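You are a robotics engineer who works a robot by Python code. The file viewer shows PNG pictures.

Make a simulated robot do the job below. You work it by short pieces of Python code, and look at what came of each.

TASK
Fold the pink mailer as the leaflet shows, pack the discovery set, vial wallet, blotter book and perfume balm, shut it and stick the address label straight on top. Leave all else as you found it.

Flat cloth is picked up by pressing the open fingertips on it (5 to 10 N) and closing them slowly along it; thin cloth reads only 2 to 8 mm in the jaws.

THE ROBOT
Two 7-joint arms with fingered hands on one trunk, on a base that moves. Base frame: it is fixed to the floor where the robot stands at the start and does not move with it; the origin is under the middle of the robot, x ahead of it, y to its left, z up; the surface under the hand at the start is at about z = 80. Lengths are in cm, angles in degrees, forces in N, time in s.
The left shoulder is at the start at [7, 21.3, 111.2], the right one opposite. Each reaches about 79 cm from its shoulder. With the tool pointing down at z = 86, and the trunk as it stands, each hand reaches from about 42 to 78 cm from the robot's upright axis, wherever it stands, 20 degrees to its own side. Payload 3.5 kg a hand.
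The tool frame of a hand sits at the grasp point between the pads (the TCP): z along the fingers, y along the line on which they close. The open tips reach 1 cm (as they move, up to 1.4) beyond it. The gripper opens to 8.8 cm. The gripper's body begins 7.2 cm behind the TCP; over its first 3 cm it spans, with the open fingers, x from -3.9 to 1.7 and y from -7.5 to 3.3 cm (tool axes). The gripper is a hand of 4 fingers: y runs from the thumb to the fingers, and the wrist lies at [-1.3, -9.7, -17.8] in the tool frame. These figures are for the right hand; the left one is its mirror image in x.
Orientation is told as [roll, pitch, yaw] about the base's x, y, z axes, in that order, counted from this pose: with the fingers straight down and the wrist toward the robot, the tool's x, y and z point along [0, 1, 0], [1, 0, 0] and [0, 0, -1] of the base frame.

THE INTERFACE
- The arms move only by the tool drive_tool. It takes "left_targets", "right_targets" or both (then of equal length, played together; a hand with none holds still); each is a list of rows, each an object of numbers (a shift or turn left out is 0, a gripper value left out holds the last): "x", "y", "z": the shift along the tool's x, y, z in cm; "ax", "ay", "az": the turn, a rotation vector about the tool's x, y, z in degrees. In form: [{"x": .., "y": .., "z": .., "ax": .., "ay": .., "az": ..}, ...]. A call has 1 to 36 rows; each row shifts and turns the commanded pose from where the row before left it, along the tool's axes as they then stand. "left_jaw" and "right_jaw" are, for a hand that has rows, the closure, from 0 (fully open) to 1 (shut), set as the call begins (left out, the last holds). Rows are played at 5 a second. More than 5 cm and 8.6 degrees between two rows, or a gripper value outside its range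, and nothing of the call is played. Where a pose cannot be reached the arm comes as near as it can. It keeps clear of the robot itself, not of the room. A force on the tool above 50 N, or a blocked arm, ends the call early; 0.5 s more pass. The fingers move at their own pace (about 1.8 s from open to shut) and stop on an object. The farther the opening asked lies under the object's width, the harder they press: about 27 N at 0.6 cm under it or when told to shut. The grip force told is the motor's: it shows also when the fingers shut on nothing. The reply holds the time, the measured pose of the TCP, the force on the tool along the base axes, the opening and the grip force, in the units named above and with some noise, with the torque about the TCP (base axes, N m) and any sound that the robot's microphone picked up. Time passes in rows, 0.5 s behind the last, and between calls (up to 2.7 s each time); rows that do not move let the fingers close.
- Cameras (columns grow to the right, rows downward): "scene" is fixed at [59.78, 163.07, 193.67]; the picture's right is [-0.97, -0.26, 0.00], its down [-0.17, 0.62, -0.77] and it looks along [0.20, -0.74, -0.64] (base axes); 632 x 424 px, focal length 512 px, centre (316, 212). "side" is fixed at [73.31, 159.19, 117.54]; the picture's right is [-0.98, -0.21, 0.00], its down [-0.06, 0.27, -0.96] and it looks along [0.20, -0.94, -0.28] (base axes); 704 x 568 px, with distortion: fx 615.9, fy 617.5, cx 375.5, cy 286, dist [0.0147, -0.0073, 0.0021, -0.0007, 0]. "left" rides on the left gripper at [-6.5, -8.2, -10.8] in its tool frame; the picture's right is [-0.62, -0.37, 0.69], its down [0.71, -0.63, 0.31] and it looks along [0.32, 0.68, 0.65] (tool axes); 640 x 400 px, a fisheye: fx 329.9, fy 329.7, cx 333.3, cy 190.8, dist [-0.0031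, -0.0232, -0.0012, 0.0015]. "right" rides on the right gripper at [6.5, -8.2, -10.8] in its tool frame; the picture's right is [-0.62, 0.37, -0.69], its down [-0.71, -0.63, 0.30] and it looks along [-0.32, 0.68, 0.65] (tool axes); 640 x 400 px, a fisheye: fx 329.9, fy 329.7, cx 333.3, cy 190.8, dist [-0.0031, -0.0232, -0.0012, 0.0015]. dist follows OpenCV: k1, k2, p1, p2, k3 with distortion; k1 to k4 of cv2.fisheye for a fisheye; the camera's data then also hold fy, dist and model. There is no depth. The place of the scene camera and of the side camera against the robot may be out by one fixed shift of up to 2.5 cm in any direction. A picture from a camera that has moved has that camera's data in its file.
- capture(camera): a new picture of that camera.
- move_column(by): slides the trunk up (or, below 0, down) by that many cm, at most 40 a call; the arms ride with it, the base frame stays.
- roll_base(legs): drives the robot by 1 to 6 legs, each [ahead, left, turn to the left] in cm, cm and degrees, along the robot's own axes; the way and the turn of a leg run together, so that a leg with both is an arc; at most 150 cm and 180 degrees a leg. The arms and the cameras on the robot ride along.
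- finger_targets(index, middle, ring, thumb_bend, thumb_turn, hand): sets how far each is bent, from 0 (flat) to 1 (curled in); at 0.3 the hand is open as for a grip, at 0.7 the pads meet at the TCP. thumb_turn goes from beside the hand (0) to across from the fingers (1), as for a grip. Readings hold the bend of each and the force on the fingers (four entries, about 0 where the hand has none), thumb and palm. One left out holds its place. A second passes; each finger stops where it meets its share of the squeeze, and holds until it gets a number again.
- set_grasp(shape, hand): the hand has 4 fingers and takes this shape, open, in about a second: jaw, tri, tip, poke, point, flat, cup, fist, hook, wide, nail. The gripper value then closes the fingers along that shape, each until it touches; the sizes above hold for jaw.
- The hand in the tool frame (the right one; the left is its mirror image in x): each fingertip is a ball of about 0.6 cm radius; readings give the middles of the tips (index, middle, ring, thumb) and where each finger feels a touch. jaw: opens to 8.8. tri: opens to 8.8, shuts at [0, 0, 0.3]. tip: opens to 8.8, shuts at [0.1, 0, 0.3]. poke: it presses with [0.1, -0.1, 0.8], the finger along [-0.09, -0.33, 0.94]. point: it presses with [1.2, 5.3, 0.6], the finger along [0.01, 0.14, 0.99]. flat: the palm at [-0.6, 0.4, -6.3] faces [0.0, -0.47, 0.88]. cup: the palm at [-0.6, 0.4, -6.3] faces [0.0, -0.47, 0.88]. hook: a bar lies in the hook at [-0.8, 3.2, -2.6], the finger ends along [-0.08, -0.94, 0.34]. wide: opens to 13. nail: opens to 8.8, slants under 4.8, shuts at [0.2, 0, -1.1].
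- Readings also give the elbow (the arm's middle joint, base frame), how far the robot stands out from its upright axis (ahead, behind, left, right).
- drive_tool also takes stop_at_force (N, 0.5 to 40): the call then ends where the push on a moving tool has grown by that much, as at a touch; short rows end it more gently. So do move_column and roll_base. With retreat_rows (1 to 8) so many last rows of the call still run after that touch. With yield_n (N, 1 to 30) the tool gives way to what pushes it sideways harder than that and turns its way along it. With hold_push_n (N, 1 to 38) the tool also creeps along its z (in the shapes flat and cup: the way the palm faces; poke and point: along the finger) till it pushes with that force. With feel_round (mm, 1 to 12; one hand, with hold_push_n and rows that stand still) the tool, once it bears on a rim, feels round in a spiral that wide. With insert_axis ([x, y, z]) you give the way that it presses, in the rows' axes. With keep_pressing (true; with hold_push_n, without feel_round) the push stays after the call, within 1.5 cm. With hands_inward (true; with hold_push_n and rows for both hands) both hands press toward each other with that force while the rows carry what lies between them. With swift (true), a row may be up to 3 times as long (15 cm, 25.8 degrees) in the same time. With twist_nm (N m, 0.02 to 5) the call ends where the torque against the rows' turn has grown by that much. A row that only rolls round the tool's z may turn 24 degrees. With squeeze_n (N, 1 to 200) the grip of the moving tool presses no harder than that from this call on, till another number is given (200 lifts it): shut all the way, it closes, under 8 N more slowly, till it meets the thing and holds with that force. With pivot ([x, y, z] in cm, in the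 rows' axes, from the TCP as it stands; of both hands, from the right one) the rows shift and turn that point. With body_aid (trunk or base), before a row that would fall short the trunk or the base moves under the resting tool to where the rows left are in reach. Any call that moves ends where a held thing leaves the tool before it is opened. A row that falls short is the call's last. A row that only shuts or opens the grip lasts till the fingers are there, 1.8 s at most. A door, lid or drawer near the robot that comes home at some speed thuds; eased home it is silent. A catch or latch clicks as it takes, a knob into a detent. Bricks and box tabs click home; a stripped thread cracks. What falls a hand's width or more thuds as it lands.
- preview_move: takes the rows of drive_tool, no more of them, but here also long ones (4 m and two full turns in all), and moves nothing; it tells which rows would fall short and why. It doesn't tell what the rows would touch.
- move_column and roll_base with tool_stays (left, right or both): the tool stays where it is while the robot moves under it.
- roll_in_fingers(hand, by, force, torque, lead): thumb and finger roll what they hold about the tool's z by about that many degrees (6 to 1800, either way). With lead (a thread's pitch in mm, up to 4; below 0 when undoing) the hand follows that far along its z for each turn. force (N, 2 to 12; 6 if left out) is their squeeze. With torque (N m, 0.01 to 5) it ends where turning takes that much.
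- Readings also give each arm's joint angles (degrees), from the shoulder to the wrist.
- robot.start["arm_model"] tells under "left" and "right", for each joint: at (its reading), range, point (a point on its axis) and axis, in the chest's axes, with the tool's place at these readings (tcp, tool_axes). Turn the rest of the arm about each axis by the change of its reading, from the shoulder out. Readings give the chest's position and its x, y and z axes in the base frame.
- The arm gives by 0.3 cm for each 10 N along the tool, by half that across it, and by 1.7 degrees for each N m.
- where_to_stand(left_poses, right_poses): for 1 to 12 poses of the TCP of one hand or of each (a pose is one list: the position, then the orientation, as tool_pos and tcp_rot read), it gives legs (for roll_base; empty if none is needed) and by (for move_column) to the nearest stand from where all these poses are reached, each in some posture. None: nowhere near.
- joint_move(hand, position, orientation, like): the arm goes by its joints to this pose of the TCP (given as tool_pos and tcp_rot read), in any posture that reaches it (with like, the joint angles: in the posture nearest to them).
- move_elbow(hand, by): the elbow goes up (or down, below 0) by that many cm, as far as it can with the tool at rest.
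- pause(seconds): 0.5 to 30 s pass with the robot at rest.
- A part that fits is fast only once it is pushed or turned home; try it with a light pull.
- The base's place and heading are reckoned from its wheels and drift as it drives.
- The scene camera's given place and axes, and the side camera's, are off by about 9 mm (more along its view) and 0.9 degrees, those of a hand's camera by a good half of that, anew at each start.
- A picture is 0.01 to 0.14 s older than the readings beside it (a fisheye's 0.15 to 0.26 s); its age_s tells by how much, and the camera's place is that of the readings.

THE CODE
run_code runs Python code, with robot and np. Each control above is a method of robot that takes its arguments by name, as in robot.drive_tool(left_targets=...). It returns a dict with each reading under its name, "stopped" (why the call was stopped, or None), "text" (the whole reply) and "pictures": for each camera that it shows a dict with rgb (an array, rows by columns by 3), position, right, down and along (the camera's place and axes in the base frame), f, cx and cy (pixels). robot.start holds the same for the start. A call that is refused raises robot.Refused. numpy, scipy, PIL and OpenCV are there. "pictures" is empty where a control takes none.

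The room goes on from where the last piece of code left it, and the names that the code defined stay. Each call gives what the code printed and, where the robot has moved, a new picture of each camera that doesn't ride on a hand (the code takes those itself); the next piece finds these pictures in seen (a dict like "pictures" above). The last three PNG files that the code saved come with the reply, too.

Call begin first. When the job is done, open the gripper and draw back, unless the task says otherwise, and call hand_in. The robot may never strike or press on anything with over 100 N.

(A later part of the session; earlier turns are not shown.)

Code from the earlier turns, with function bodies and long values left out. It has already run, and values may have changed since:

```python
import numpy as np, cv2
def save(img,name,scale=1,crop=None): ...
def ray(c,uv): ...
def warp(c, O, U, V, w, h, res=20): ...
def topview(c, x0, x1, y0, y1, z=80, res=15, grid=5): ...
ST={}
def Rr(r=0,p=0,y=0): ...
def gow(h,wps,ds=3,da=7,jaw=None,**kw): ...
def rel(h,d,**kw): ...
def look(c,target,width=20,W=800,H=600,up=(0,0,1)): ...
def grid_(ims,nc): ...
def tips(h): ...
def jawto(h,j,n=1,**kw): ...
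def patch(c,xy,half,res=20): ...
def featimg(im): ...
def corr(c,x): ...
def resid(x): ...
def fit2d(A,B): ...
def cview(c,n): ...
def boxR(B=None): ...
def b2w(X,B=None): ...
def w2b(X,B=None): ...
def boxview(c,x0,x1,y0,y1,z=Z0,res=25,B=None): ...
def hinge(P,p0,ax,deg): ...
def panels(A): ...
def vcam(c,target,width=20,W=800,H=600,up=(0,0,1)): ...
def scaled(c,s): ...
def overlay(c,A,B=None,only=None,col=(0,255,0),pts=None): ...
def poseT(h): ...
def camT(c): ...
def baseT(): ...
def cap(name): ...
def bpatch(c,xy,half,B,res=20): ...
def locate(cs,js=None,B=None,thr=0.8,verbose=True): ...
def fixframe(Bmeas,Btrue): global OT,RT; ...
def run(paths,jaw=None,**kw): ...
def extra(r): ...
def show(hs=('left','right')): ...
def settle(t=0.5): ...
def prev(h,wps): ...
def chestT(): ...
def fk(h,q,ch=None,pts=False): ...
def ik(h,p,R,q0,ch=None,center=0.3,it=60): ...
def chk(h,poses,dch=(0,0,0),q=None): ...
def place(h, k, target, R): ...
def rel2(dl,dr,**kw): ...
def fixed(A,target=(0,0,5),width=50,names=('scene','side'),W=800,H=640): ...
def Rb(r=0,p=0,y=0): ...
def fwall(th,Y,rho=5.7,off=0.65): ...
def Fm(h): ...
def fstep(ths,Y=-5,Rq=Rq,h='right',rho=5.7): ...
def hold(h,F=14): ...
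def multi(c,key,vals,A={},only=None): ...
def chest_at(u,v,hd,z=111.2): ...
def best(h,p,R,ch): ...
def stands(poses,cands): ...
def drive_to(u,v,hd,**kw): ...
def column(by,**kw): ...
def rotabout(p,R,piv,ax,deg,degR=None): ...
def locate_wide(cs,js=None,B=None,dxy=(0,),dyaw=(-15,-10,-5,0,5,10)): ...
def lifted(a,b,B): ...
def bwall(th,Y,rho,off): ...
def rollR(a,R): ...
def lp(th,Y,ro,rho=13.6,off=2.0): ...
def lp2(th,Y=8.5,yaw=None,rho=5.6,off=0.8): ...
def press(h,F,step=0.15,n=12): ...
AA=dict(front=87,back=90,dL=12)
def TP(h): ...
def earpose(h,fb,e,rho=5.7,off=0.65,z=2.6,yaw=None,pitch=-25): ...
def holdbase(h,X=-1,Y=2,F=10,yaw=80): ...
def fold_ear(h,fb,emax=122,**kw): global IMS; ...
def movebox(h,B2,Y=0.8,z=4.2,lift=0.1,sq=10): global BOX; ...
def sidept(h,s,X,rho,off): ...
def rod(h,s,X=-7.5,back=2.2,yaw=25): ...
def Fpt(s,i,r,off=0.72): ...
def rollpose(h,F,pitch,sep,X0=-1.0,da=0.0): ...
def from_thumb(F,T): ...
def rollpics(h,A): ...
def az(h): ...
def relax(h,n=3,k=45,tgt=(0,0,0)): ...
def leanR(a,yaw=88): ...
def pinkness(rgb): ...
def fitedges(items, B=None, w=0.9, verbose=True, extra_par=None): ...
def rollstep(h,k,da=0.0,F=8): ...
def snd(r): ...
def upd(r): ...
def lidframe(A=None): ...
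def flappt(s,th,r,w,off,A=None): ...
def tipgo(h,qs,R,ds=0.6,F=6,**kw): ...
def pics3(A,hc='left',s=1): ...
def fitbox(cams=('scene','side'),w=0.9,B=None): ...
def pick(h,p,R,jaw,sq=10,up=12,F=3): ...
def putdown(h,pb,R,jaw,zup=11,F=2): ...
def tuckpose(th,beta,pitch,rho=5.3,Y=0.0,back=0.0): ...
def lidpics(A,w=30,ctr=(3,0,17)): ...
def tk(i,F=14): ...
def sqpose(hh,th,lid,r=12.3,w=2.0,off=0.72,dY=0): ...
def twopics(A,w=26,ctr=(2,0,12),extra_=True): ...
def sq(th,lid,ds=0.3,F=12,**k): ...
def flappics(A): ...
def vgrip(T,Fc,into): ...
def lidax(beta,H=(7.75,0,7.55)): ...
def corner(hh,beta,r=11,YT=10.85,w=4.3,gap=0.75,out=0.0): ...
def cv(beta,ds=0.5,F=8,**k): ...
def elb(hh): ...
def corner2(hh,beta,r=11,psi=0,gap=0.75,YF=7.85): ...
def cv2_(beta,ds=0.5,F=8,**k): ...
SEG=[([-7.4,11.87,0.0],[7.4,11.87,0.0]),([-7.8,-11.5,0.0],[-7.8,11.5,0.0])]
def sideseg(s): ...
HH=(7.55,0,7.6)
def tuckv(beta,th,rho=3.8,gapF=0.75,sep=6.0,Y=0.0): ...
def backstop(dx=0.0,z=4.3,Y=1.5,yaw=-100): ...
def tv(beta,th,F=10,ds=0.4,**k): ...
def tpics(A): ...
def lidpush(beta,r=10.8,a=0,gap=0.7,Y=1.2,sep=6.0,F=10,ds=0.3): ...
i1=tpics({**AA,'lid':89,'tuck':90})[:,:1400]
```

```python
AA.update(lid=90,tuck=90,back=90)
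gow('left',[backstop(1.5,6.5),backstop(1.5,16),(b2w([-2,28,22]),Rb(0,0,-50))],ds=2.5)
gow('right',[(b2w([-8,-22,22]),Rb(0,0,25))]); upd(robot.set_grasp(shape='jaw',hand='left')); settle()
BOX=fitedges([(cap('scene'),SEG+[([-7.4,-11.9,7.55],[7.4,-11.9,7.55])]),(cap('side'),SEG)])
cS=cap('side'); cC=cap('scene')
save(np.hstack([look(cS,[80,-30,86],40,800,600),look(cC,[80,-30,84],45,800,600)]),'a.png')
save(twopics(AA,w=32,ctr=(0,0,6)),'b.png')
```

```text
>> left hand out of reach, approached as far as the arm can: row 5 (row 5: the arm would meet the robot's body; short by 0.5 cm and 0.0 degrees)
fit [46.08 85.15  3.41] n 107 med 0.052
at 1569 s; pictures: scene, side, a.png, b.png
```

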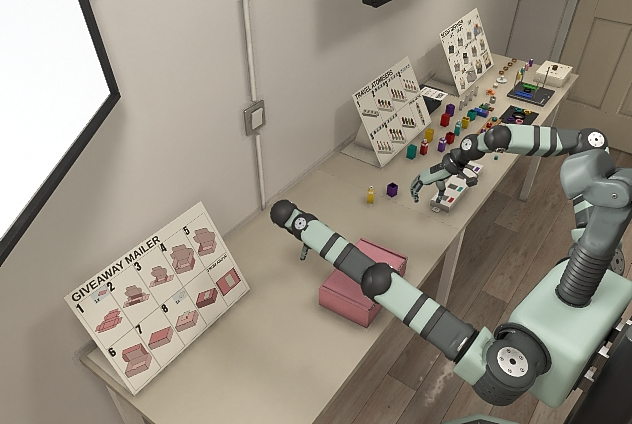

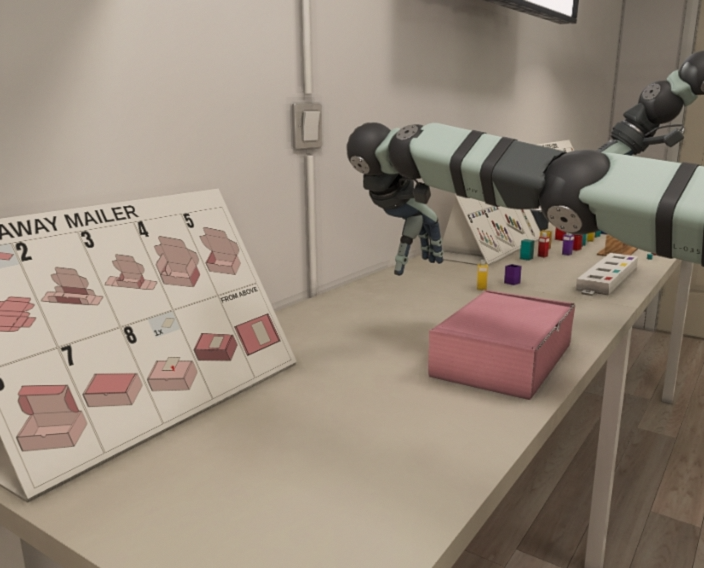

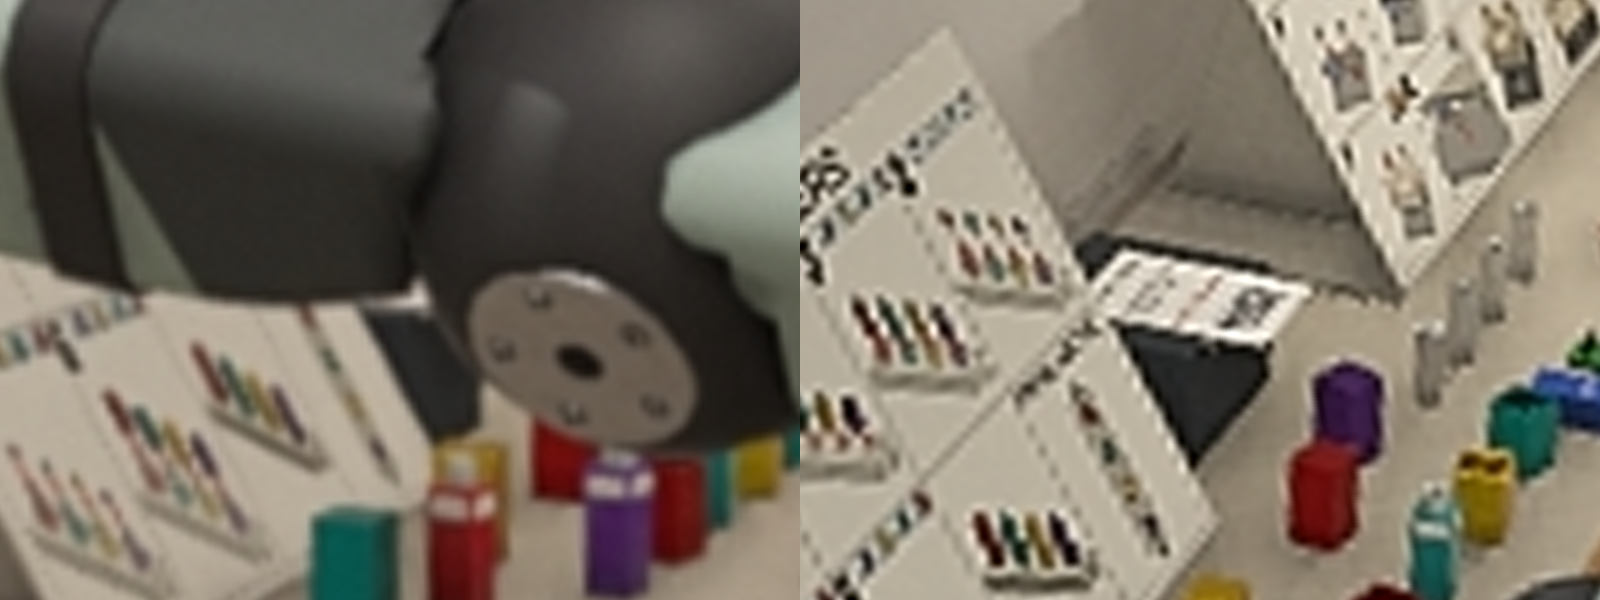

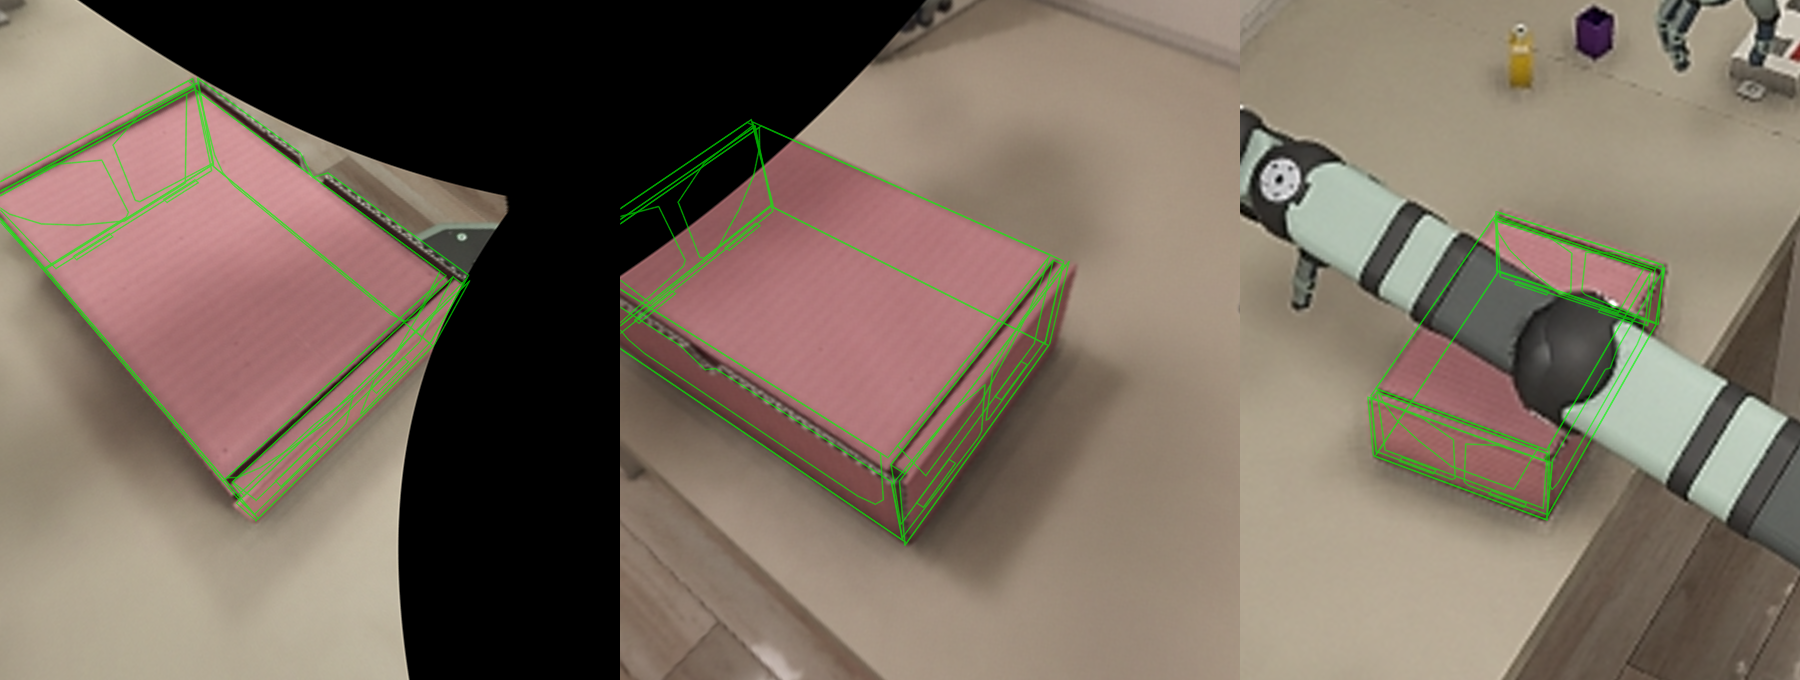

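```python
show(['left']); print(ST['left_joint angles'])
r=upd(robot.move_elbow(hand='left',by=-9)); extra(r); print(ST['left_joint angles'])
wl=[(np.array([50,108,99.]),Rr(0,0,-60)),(np.array([52,116,97.]),Rr(0,-10,-10))]
if prev('left',wl): gow('left',wl)
settle(); show(['left'])
cL=cap('left'); save(cL['rgb'],'a.png',2)
```

```text
left p [58.02 92.13 95.72] rpy [ -0.2  -0.1 -96.8] Fm [-0.3 -0.1 -0.4] op 8.21 ff [0.1, 0.1, 0.0, 0.1, 0.1, 0.1] 
[102.1, 7.1, 36.3, 11.4, 4.0, -90.5, -89.6]
  >> left hand out of reach, approached as far as the arm can: row 1
[102.1, 7.1, 36.3, 11.4, 4.0, -90.5, -89.6]
PREV every row is in reach
left p [ 51.82 116.1   96.92] rpy [  0.3 -10.2 -10.2] Fm [0.1 0.1 0. ] op 8.21 ff [0.1, 0.0, 0.1, 0.1, 0.0, 0.0]
at 1574 s; pictures: scene, side, a.png
```

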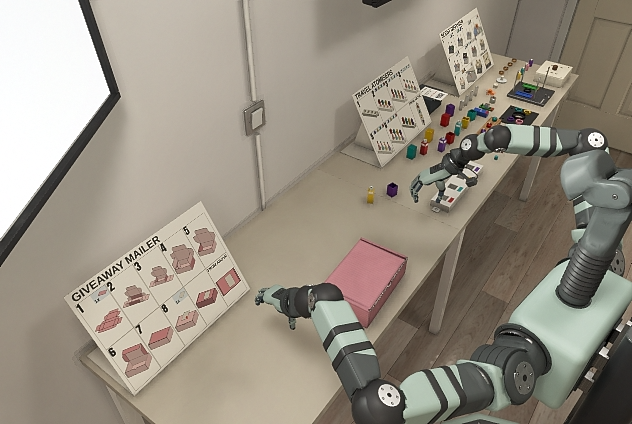

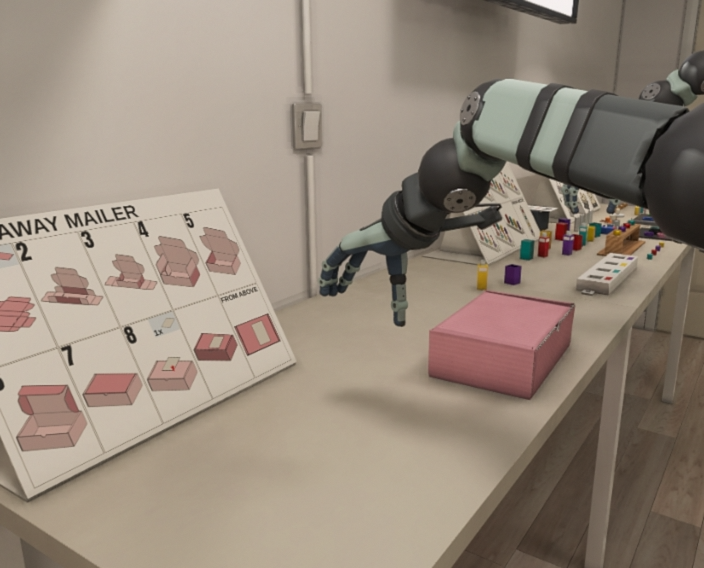

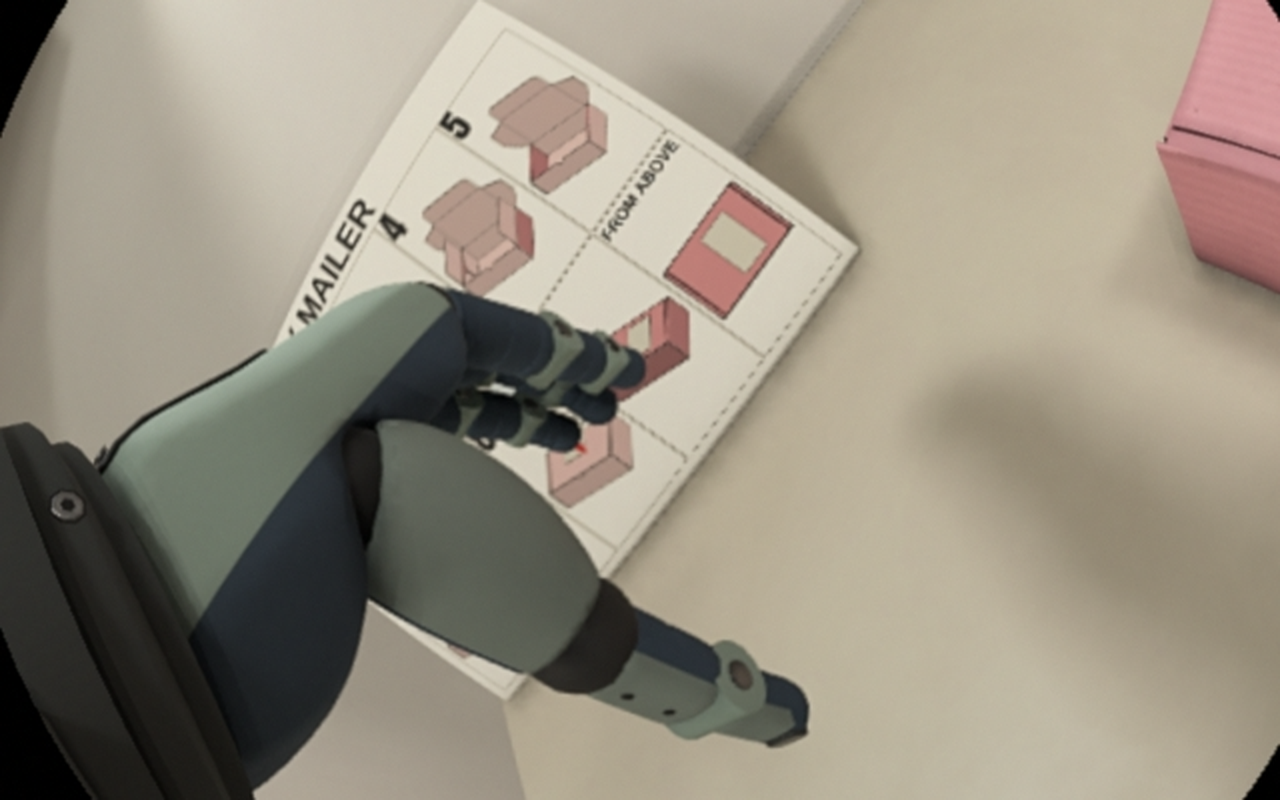

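```python
wl=[(np.array([64,124,92.]),Rr(0,-15,-5))]
if prev('left',wl): gow('left',wl,ds=2,jaw=1.0)
settle(1.5); cL=cap('left')
up=np.array([np.sin(np.radians(30)),0,np.cos(np.radians(30))])
im=warp(cL,np.array([72.5,126,80])+15*up,[0,-1,0],-up,24,15,60)
save(im,'a.png'); save(cL['rgb'],'b.png',1.5)
```

```text
PREV every row is in reach
at 1578 s; pictures: scene, side, a.png, b.png
```

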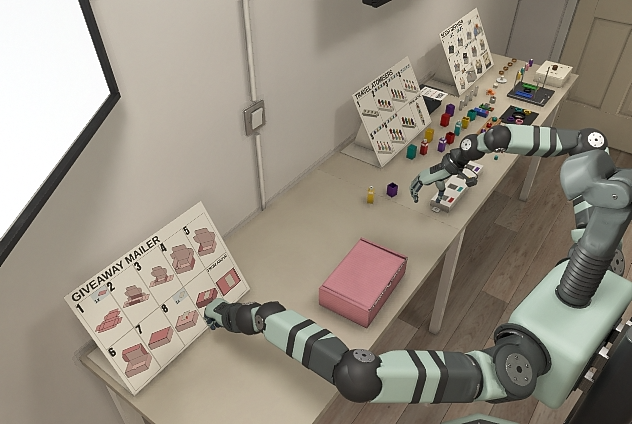

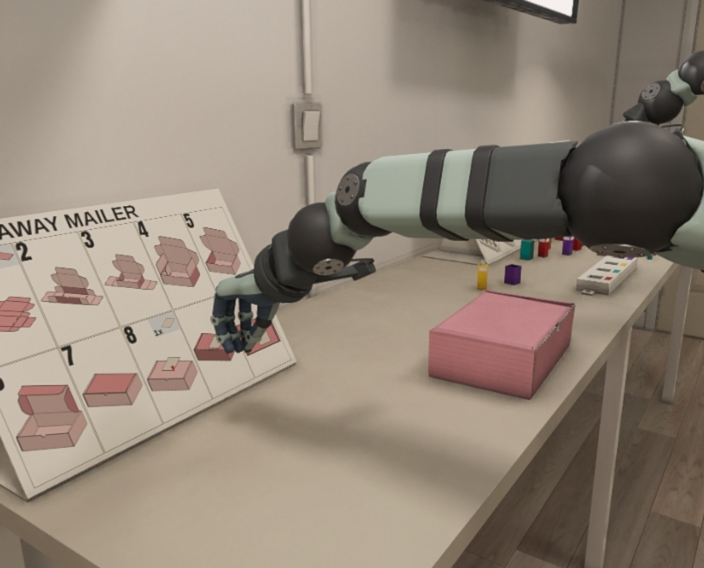

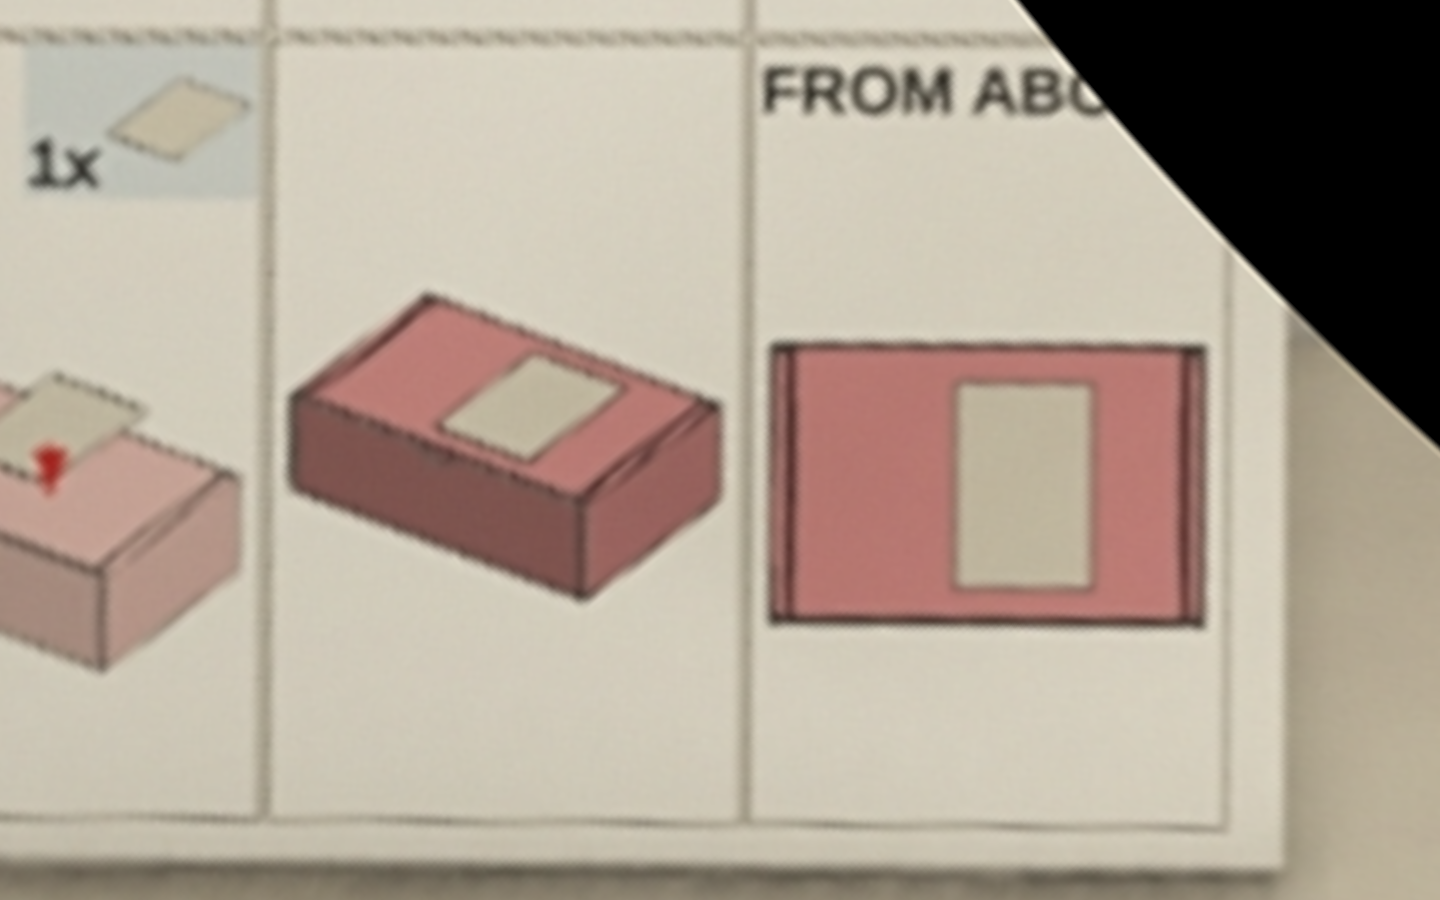

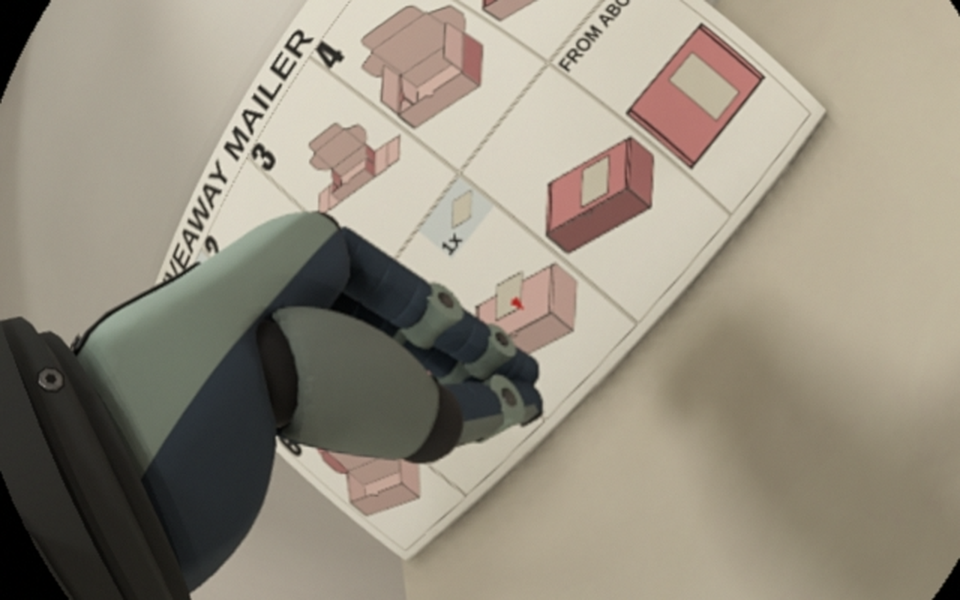

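```python
gow('left',[(np.array([50,112,101.]),Rr(0,-10,-15)),(np.array([38,103,103.]),Rr(0,-15,-15))],jaw=0.3)
column(4)
r=upd(robot.roll_base(legs=[[0,0,10.2]])); extra(r); show()
BOX0=BOX.copy()
drive_to(-9,-10,0); show()
cR=cap('right'); cL=cap('left'); cS=cap('side')
save(np.hstack([cL['rgb'],cR['rgb']]),'a.png',1.4); save(look(cS,[78,-30,86],30,900,600),'b.png')
```

```text
left p [ 34.39 111.03 107.18] rpy [  0.1 -14.6  -4.7] F [-0.3  0.3  0.2] op 5.99 ff [0.1, 0.1, 0.0, 0.0, 0.1, 0.1] 
right p [ 43.57  71.95 106.09] rpy [-0.3  0.  38.9] F [ 0.5 -0.5  0.4] op 4.8 ff [0.0, 0.0, 0.0, 0.1, 0.1, 0.0] 
base [ -9.03 -10.68   0.94]
left p [ 34.18  12.83 107.05] rpy [ -0.2 -14.5  -3.8] F [ 0.3  0.2 -0.3] op 5.99 ff [0.0, 0.0, 0.0, 0.0, 0.0, 0.0] 
right p [ 43.64 -26.28 106.07] rpy [-0.3  0.  39.8] F [-0.6  0.1  0.1] op 4.8 ff [0.0, 0.1, 0.0, 0.0, 0.1, 0.0]
at 1589 s; pictures: scene, side, a.png, b.png
```

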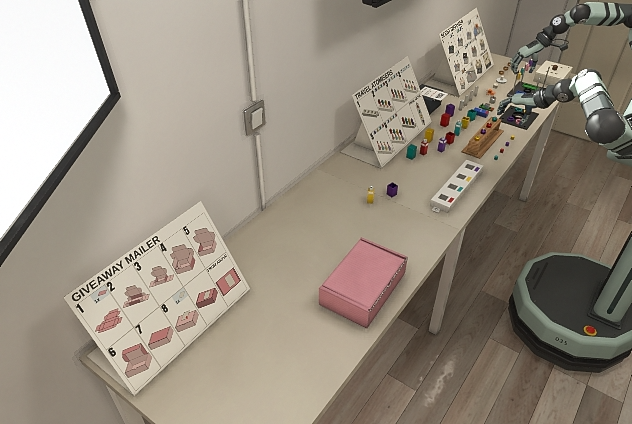

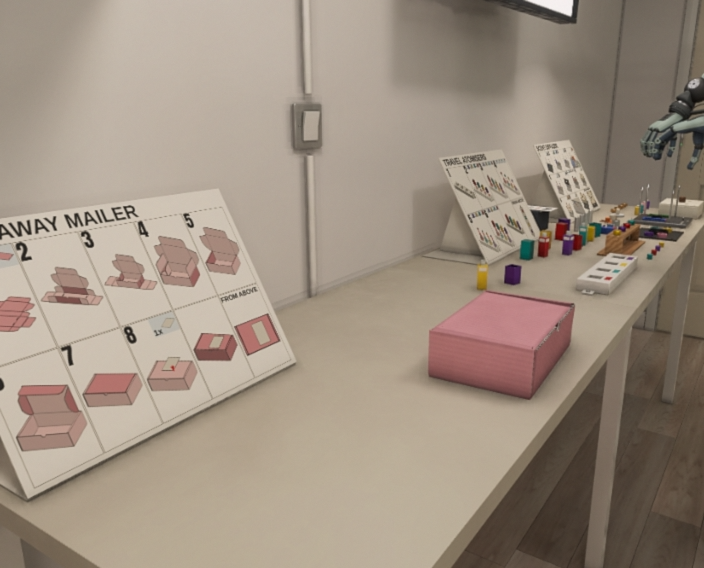

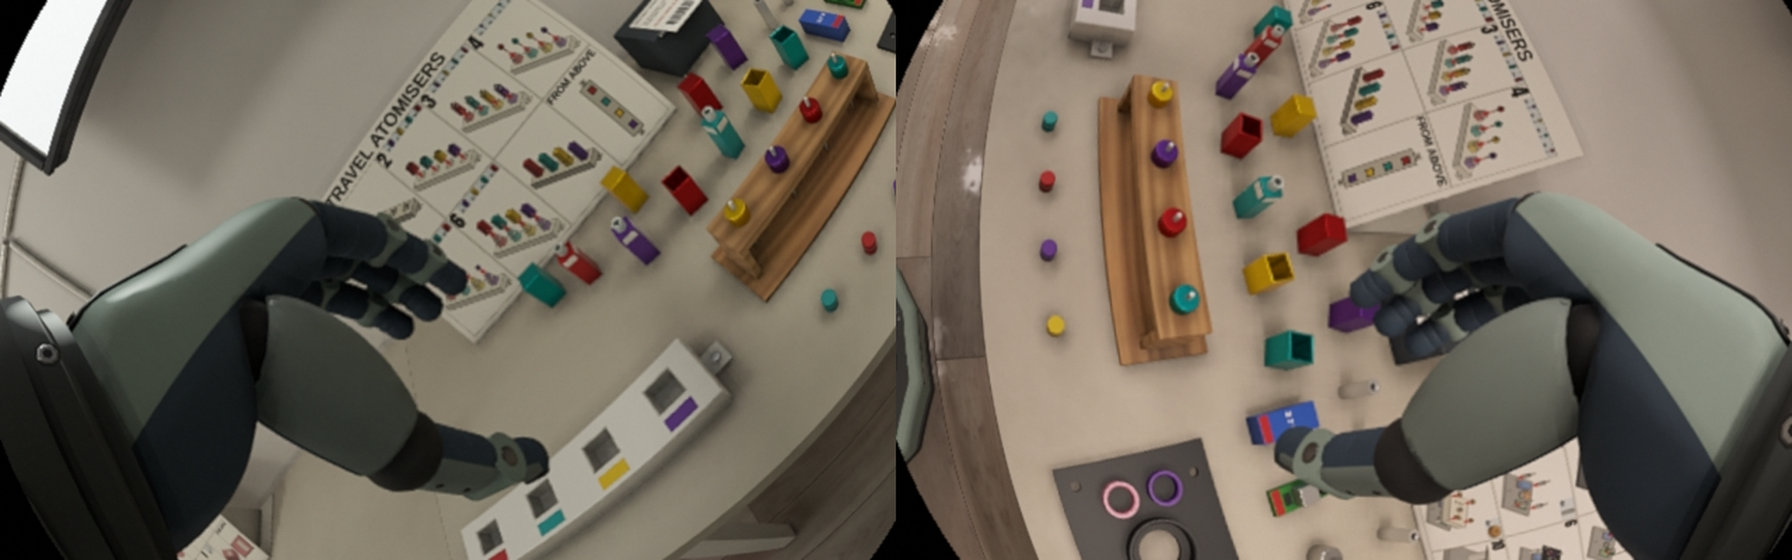

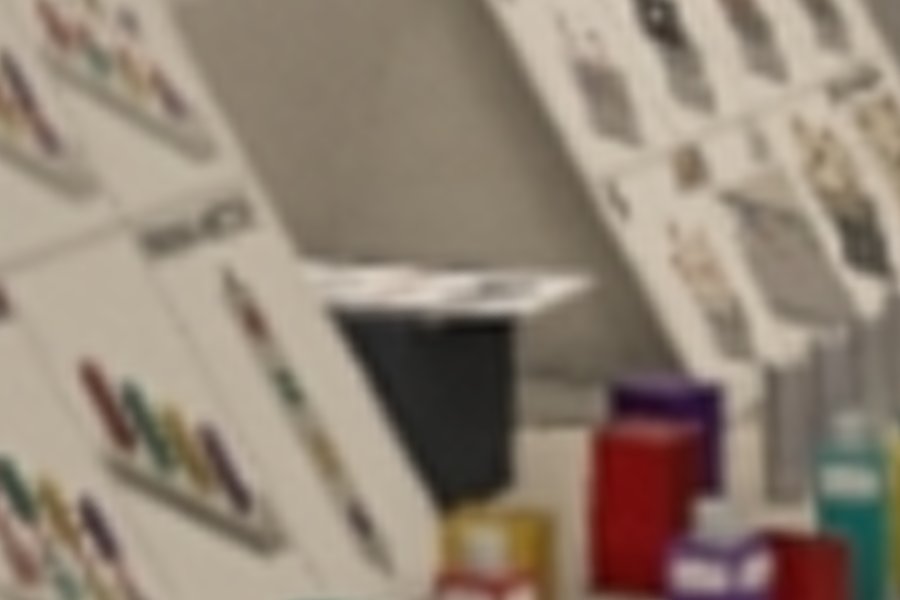

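```python
V=[]
for p,R in ((np.array([58,-33,103.]),Rr(0,0,-5)),(np.array([66,-36,101.]),Rr(0,0,20))):
    if prev('right',[(p,R)]):
        gow('right',[(p,R)],jaw=1.0); settle(1.5); V.append(cap('right'))
show(['right'])
save(np.hstack([v['rgb'] for v in V]),'a.png',1.4)
save(np.hstack([look(v,[75,-26,86],26,850,750) for v in V]),'b.png')
```

```text
PREV every row is in reach
PREV right hand would fall short: row 2 (row 2: the arm is stretched; short by 0.8 cm and 2.0 degrees; no clear posture reaches the last pose from here; it does with the base 10.0 cm ahead and 0.0 to the left; it does with the tool turned by [0.0, -30.0, 0.0] degrees about the base axes; with body_aid the robot looks for a place from which the rows are in reach)
right p [ 58.2  -33.07 102.93] rpy [-0.1  0.2 -5.1] Fm [-0.3  0.1 -0. ] op 0.04 ff [0.0, 0.1, 0.0, 0.1, 0.1, 0.1]
at 1593 s; pictures: scene, side, a.png, b.png
```

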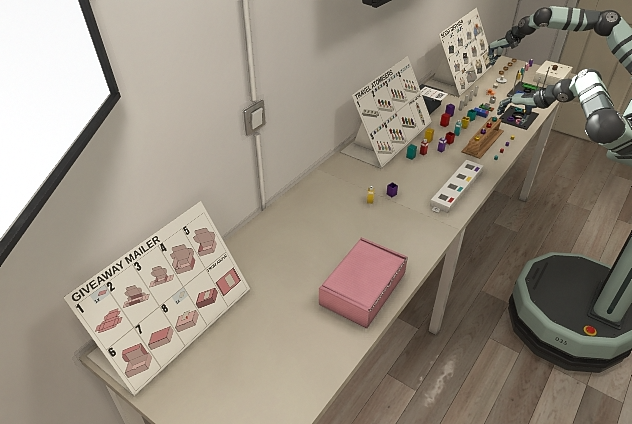

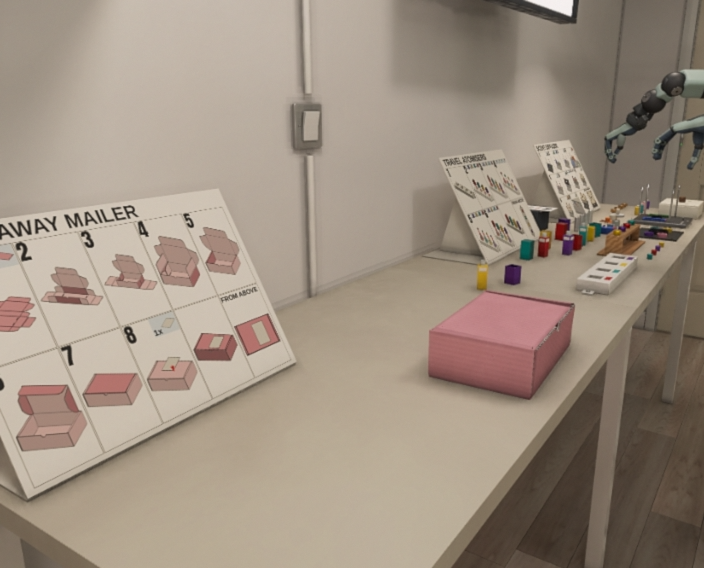

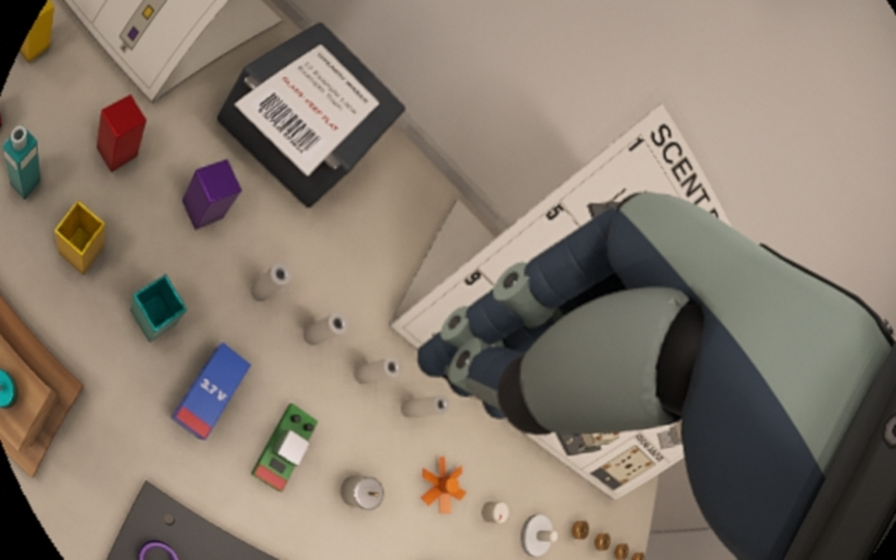

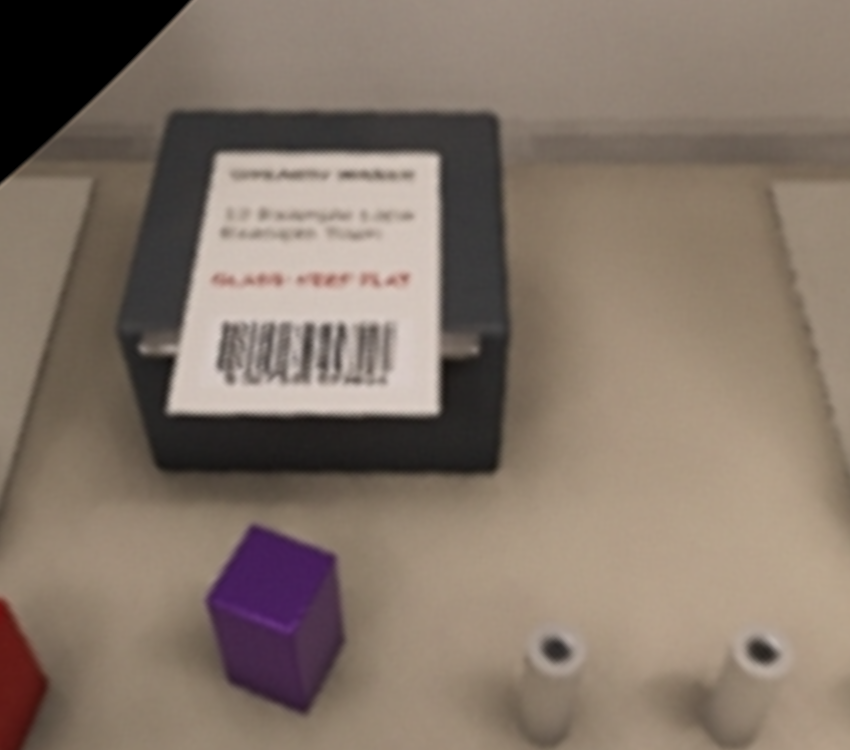

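```python
drive_to(1,-6,1)
V=[]
for p,R in ((np.array([66,-30,101.]),Rr(0,5,-5)),(np.array([72,-35,98.]),Rr(0,10,10)),(np.array([62,-30,98.]),Rr(0,-20,-5)),(np.array([65,-38,98.]),Rr(0,-15,40))):
    if prev('right',[(p,R)]):
        gow('right',[(p,R)]); settle(1.5); V.append(cap('right')); print(V[-1]['position'].round(1))
save(grid_([v['rgb'] for v in V],2),'a.png',1.3)
save(grid_([look(v,[75,-22,86],22,700,560) for v in V],2),'b.png')
```

```text
base [ 1.32 -6.17  0.54]
PREV every row is in reach
[ 60.  -23.3 112.1]
PREV every row is in reach
[ 65.6 -29.7 109.7]
PREV every row is in reach
[ 51.8 -22.7 105.2]
PREV every row is in reach
[ 53.4 -39.6 106.1]
at 1612 s; pictures: scene, side, a.png, b.png
```

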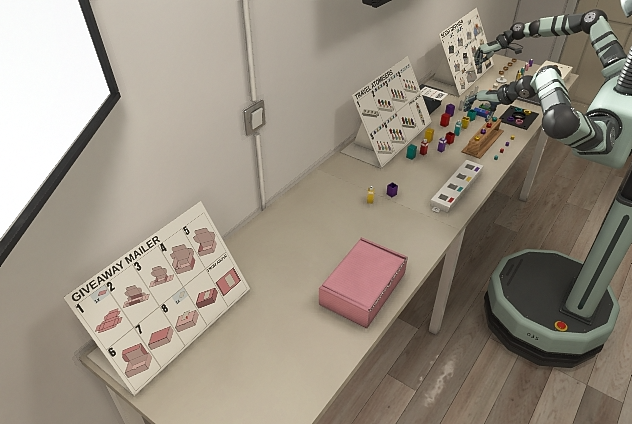

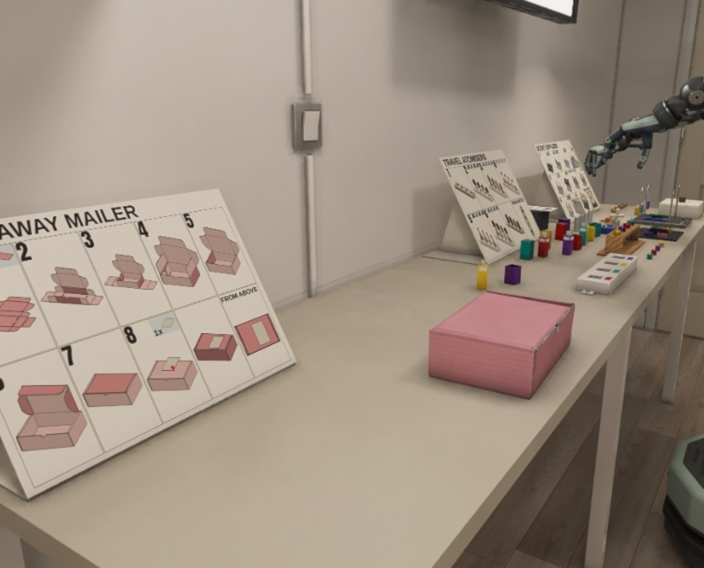

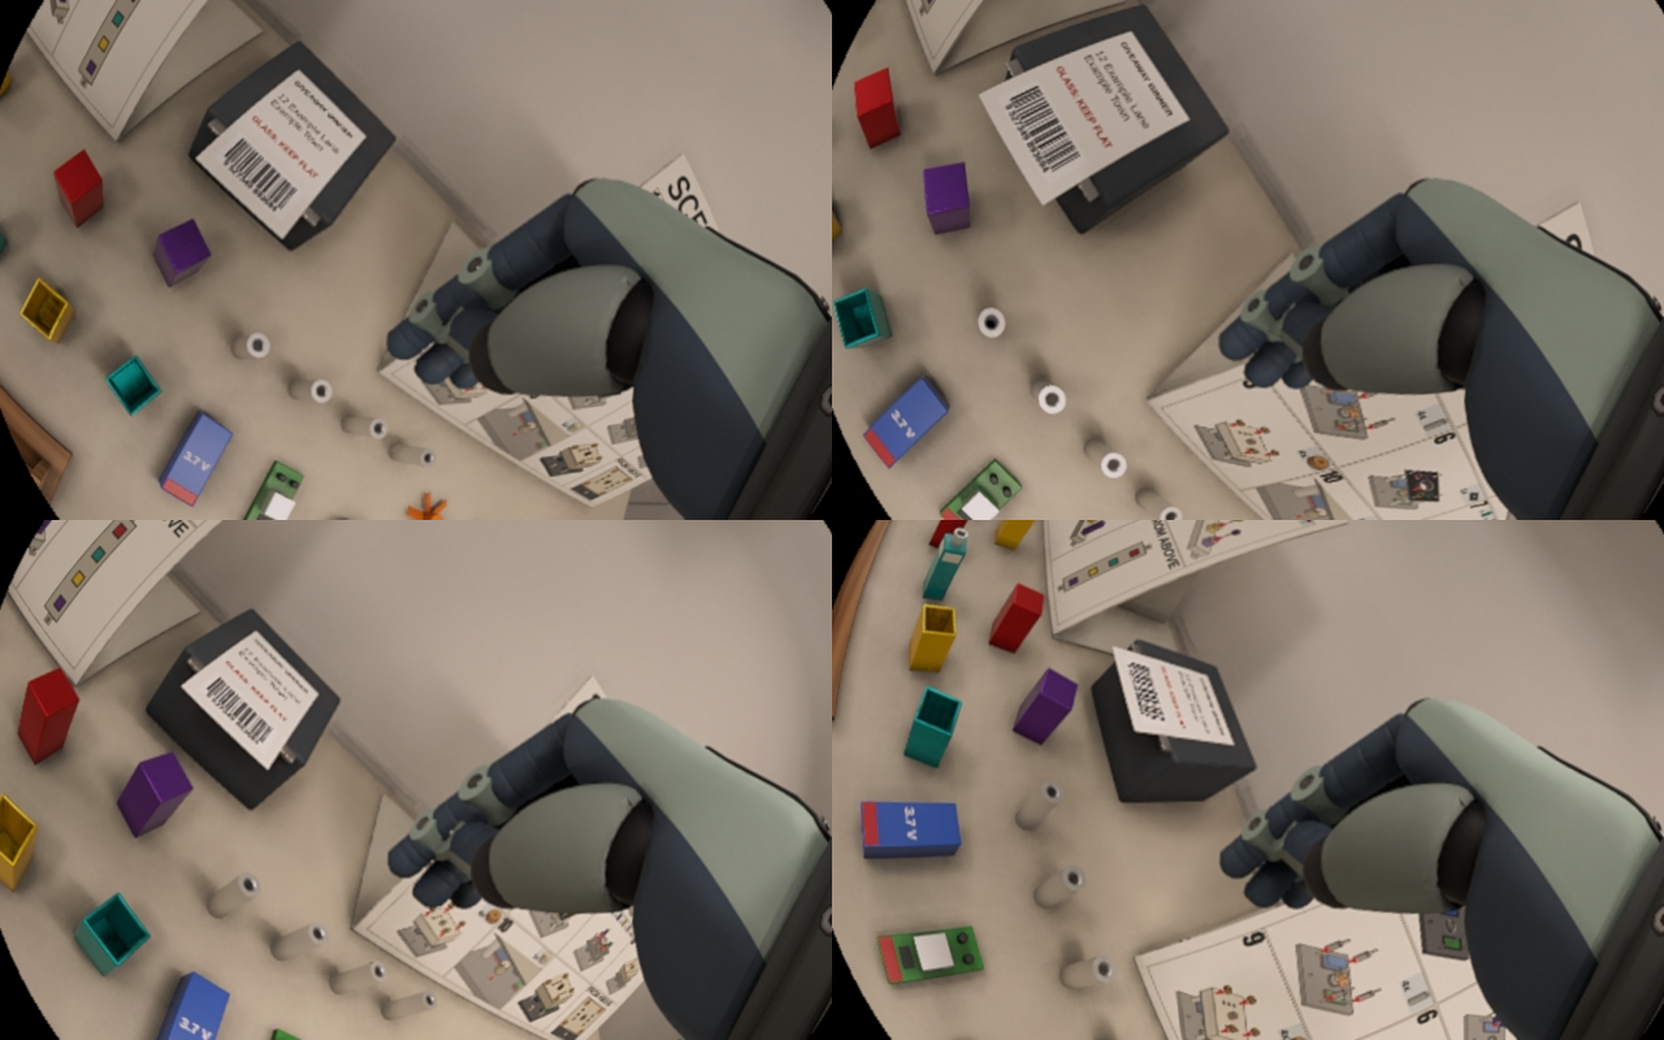

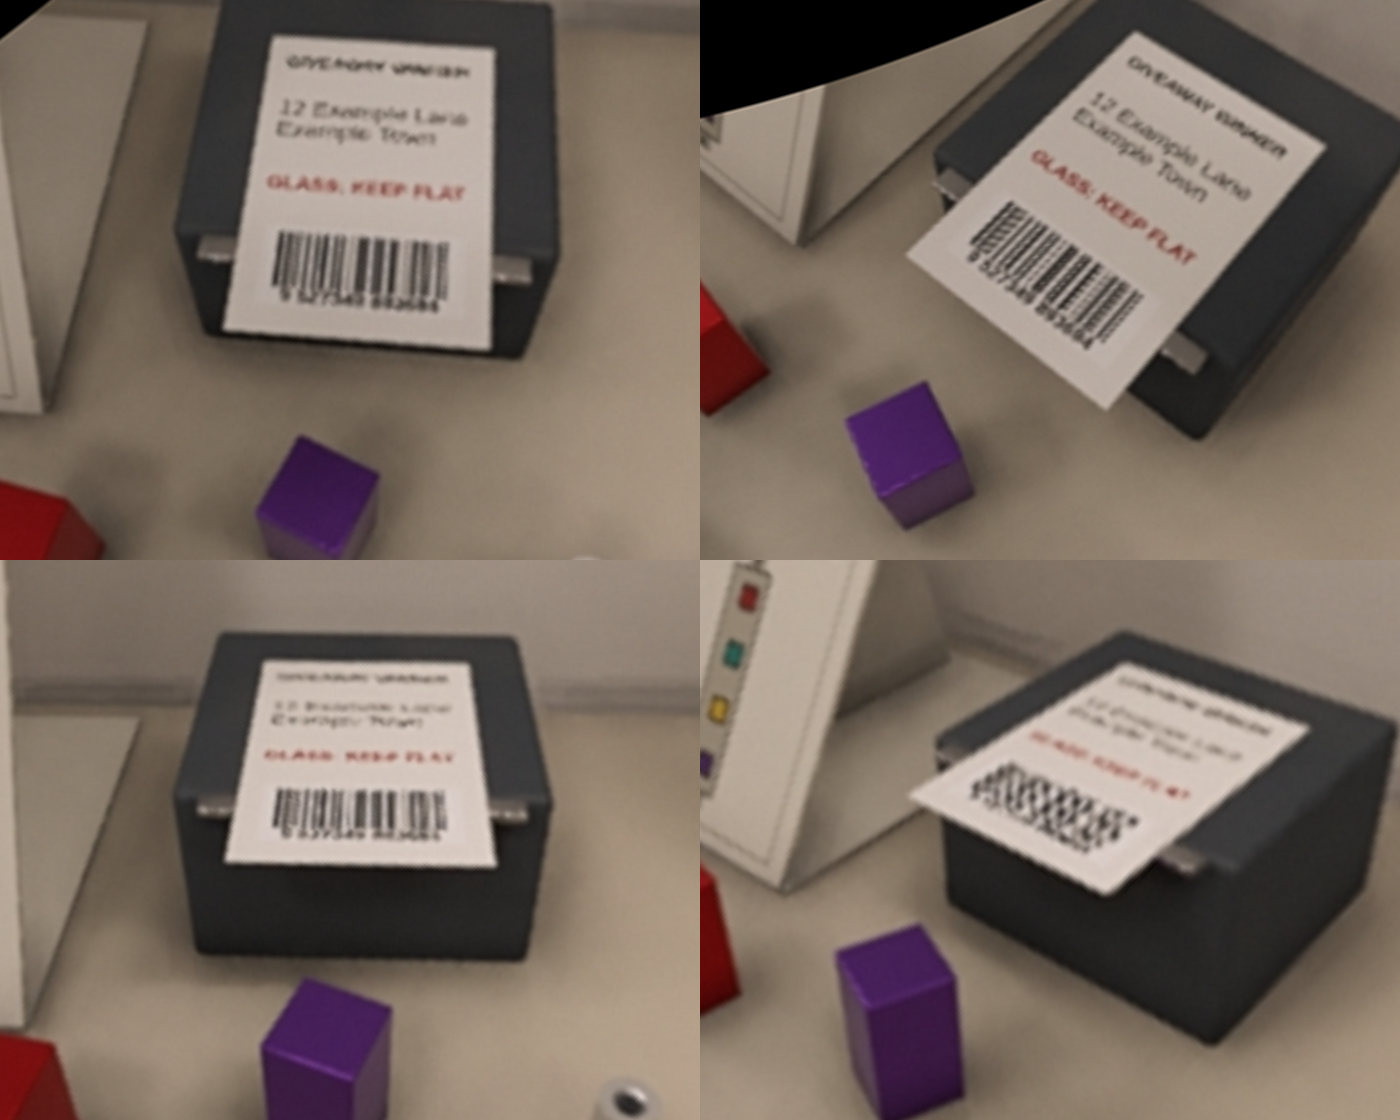

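```python
VC=[vcam(v,[75,-22,86],22,700,560) for v in V]
def tri(obs,cams):
    A=np.zeros((3,3)); b=np.zeros(3); L=[]
    for k,uv in obs.items():
        c=cams[k]; d=np.array(ray(c,np.array(uv,float))).ravel()[-3:]; d=d/np.linalg.norm(d); M=np.eye(3)-np.outer(d,d); A+=M; b+=M@c['position']; L.append((M,c['position']))
    x=np.linalg.solve(A,b); return x,max(np.linalg.norm(M@(x-o)) for M,o in L)
pts={'FL':{0:(223,330),1:(206,254),2:(225,302),3:(208,236)},'FR':{0:(491,350),1:(408,410),2:(497,307),3:(407,335)},
'BL':{0:(273,36),1:(436,31),2:(263,100),3:(423,102)},'BR':{0:(495,49),1:(626,146),2:(470,103),3:(610,166)},
'barR':{0:(530,283),1:(496,373),2:(528,262),3:(490,314)},'barL':{0:(198,257),1:(231,182),2:(197,252)},
'dispFRbot':{0:(523,358),1:(501,440),2:(525,401),3:(514,487)},'capA':{0:(301,436),1:(227,382),2:(306,418),3:(219,364)},'capB':{0:(379,474),1:(262,450),2:(391,449),3:(255,412)}}
for k,o in pts.items(): x,e=tri(o,VC); print(k,x.round(2),round(e,2))
raw={'tube1':{0:(258,345),1:(991-832,322),2:(249,884-520),3:(1051-832,792-520)},'tube2':{0:(321,391),1:(1051-832,399),2:(317,933-520),3:(1073-832,879-520)},
'redcap':{0:(78,173),1:(874-832,92),2:(49,688-520),3:(1026-832,597-520)},'teal':{0:(133,382),1:(857-832,314),2:(115,928-520),3:(940-832,712-520)},'leafTL':{0:(683,156),2:(595,678-520)},'leafBL':{0:(380,375),1:(1149-832,400),2:(354,927-520),3:(1136-832,957-520)},'atomBR':{0:(119,140),1:(936-832,73),2:(77,682-520),3:(1054-832,634-520)}}
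for k,o in raw.items(): x,e=tri({i:np.array(uv)/1.3 for i,uv in o.items()},V); print(k,x.round(2),round(e,2))
save(topview(V[0],44,92,-45,0,84,18),'a.png')
```

```text
FL [ 72.28 -18.56  87.46] 0.13
FR [ 72.26 -26.23  87.51] 0.1
BL [ 83.62 -18.55  87.61] 0.12
BR [ 83.58 -26.22  87.68] 0.11
barR [ 74.7  -27.39  87.28] 0.16
barL [ 74.75 -17.34  87.22] 0.07
dispFRbot [ 75.69 -28.27  80.15] 0.13
capA [ 70.17 -20.94  85.01] 0.11
capB [ 69.2  -23.29  85.06] 0.19
tube1 [ 66.6  -29.42  84.51] 0.07
tube2 [ 66.6  -34.94  84.47] 0.09
redcap [ 66.68 -12.63  84.67] 0.27
teal [ 59.57 -24.05  83.79] 0.18
leafTL [ 86.94 -40.76 106.49] 0.05
leafBL [ 71.86 -40.49  80.75] 0.36
atomBR [ 72.03 -11.49  80.61] 0.16
at 1612 s; pictures: a.png
```

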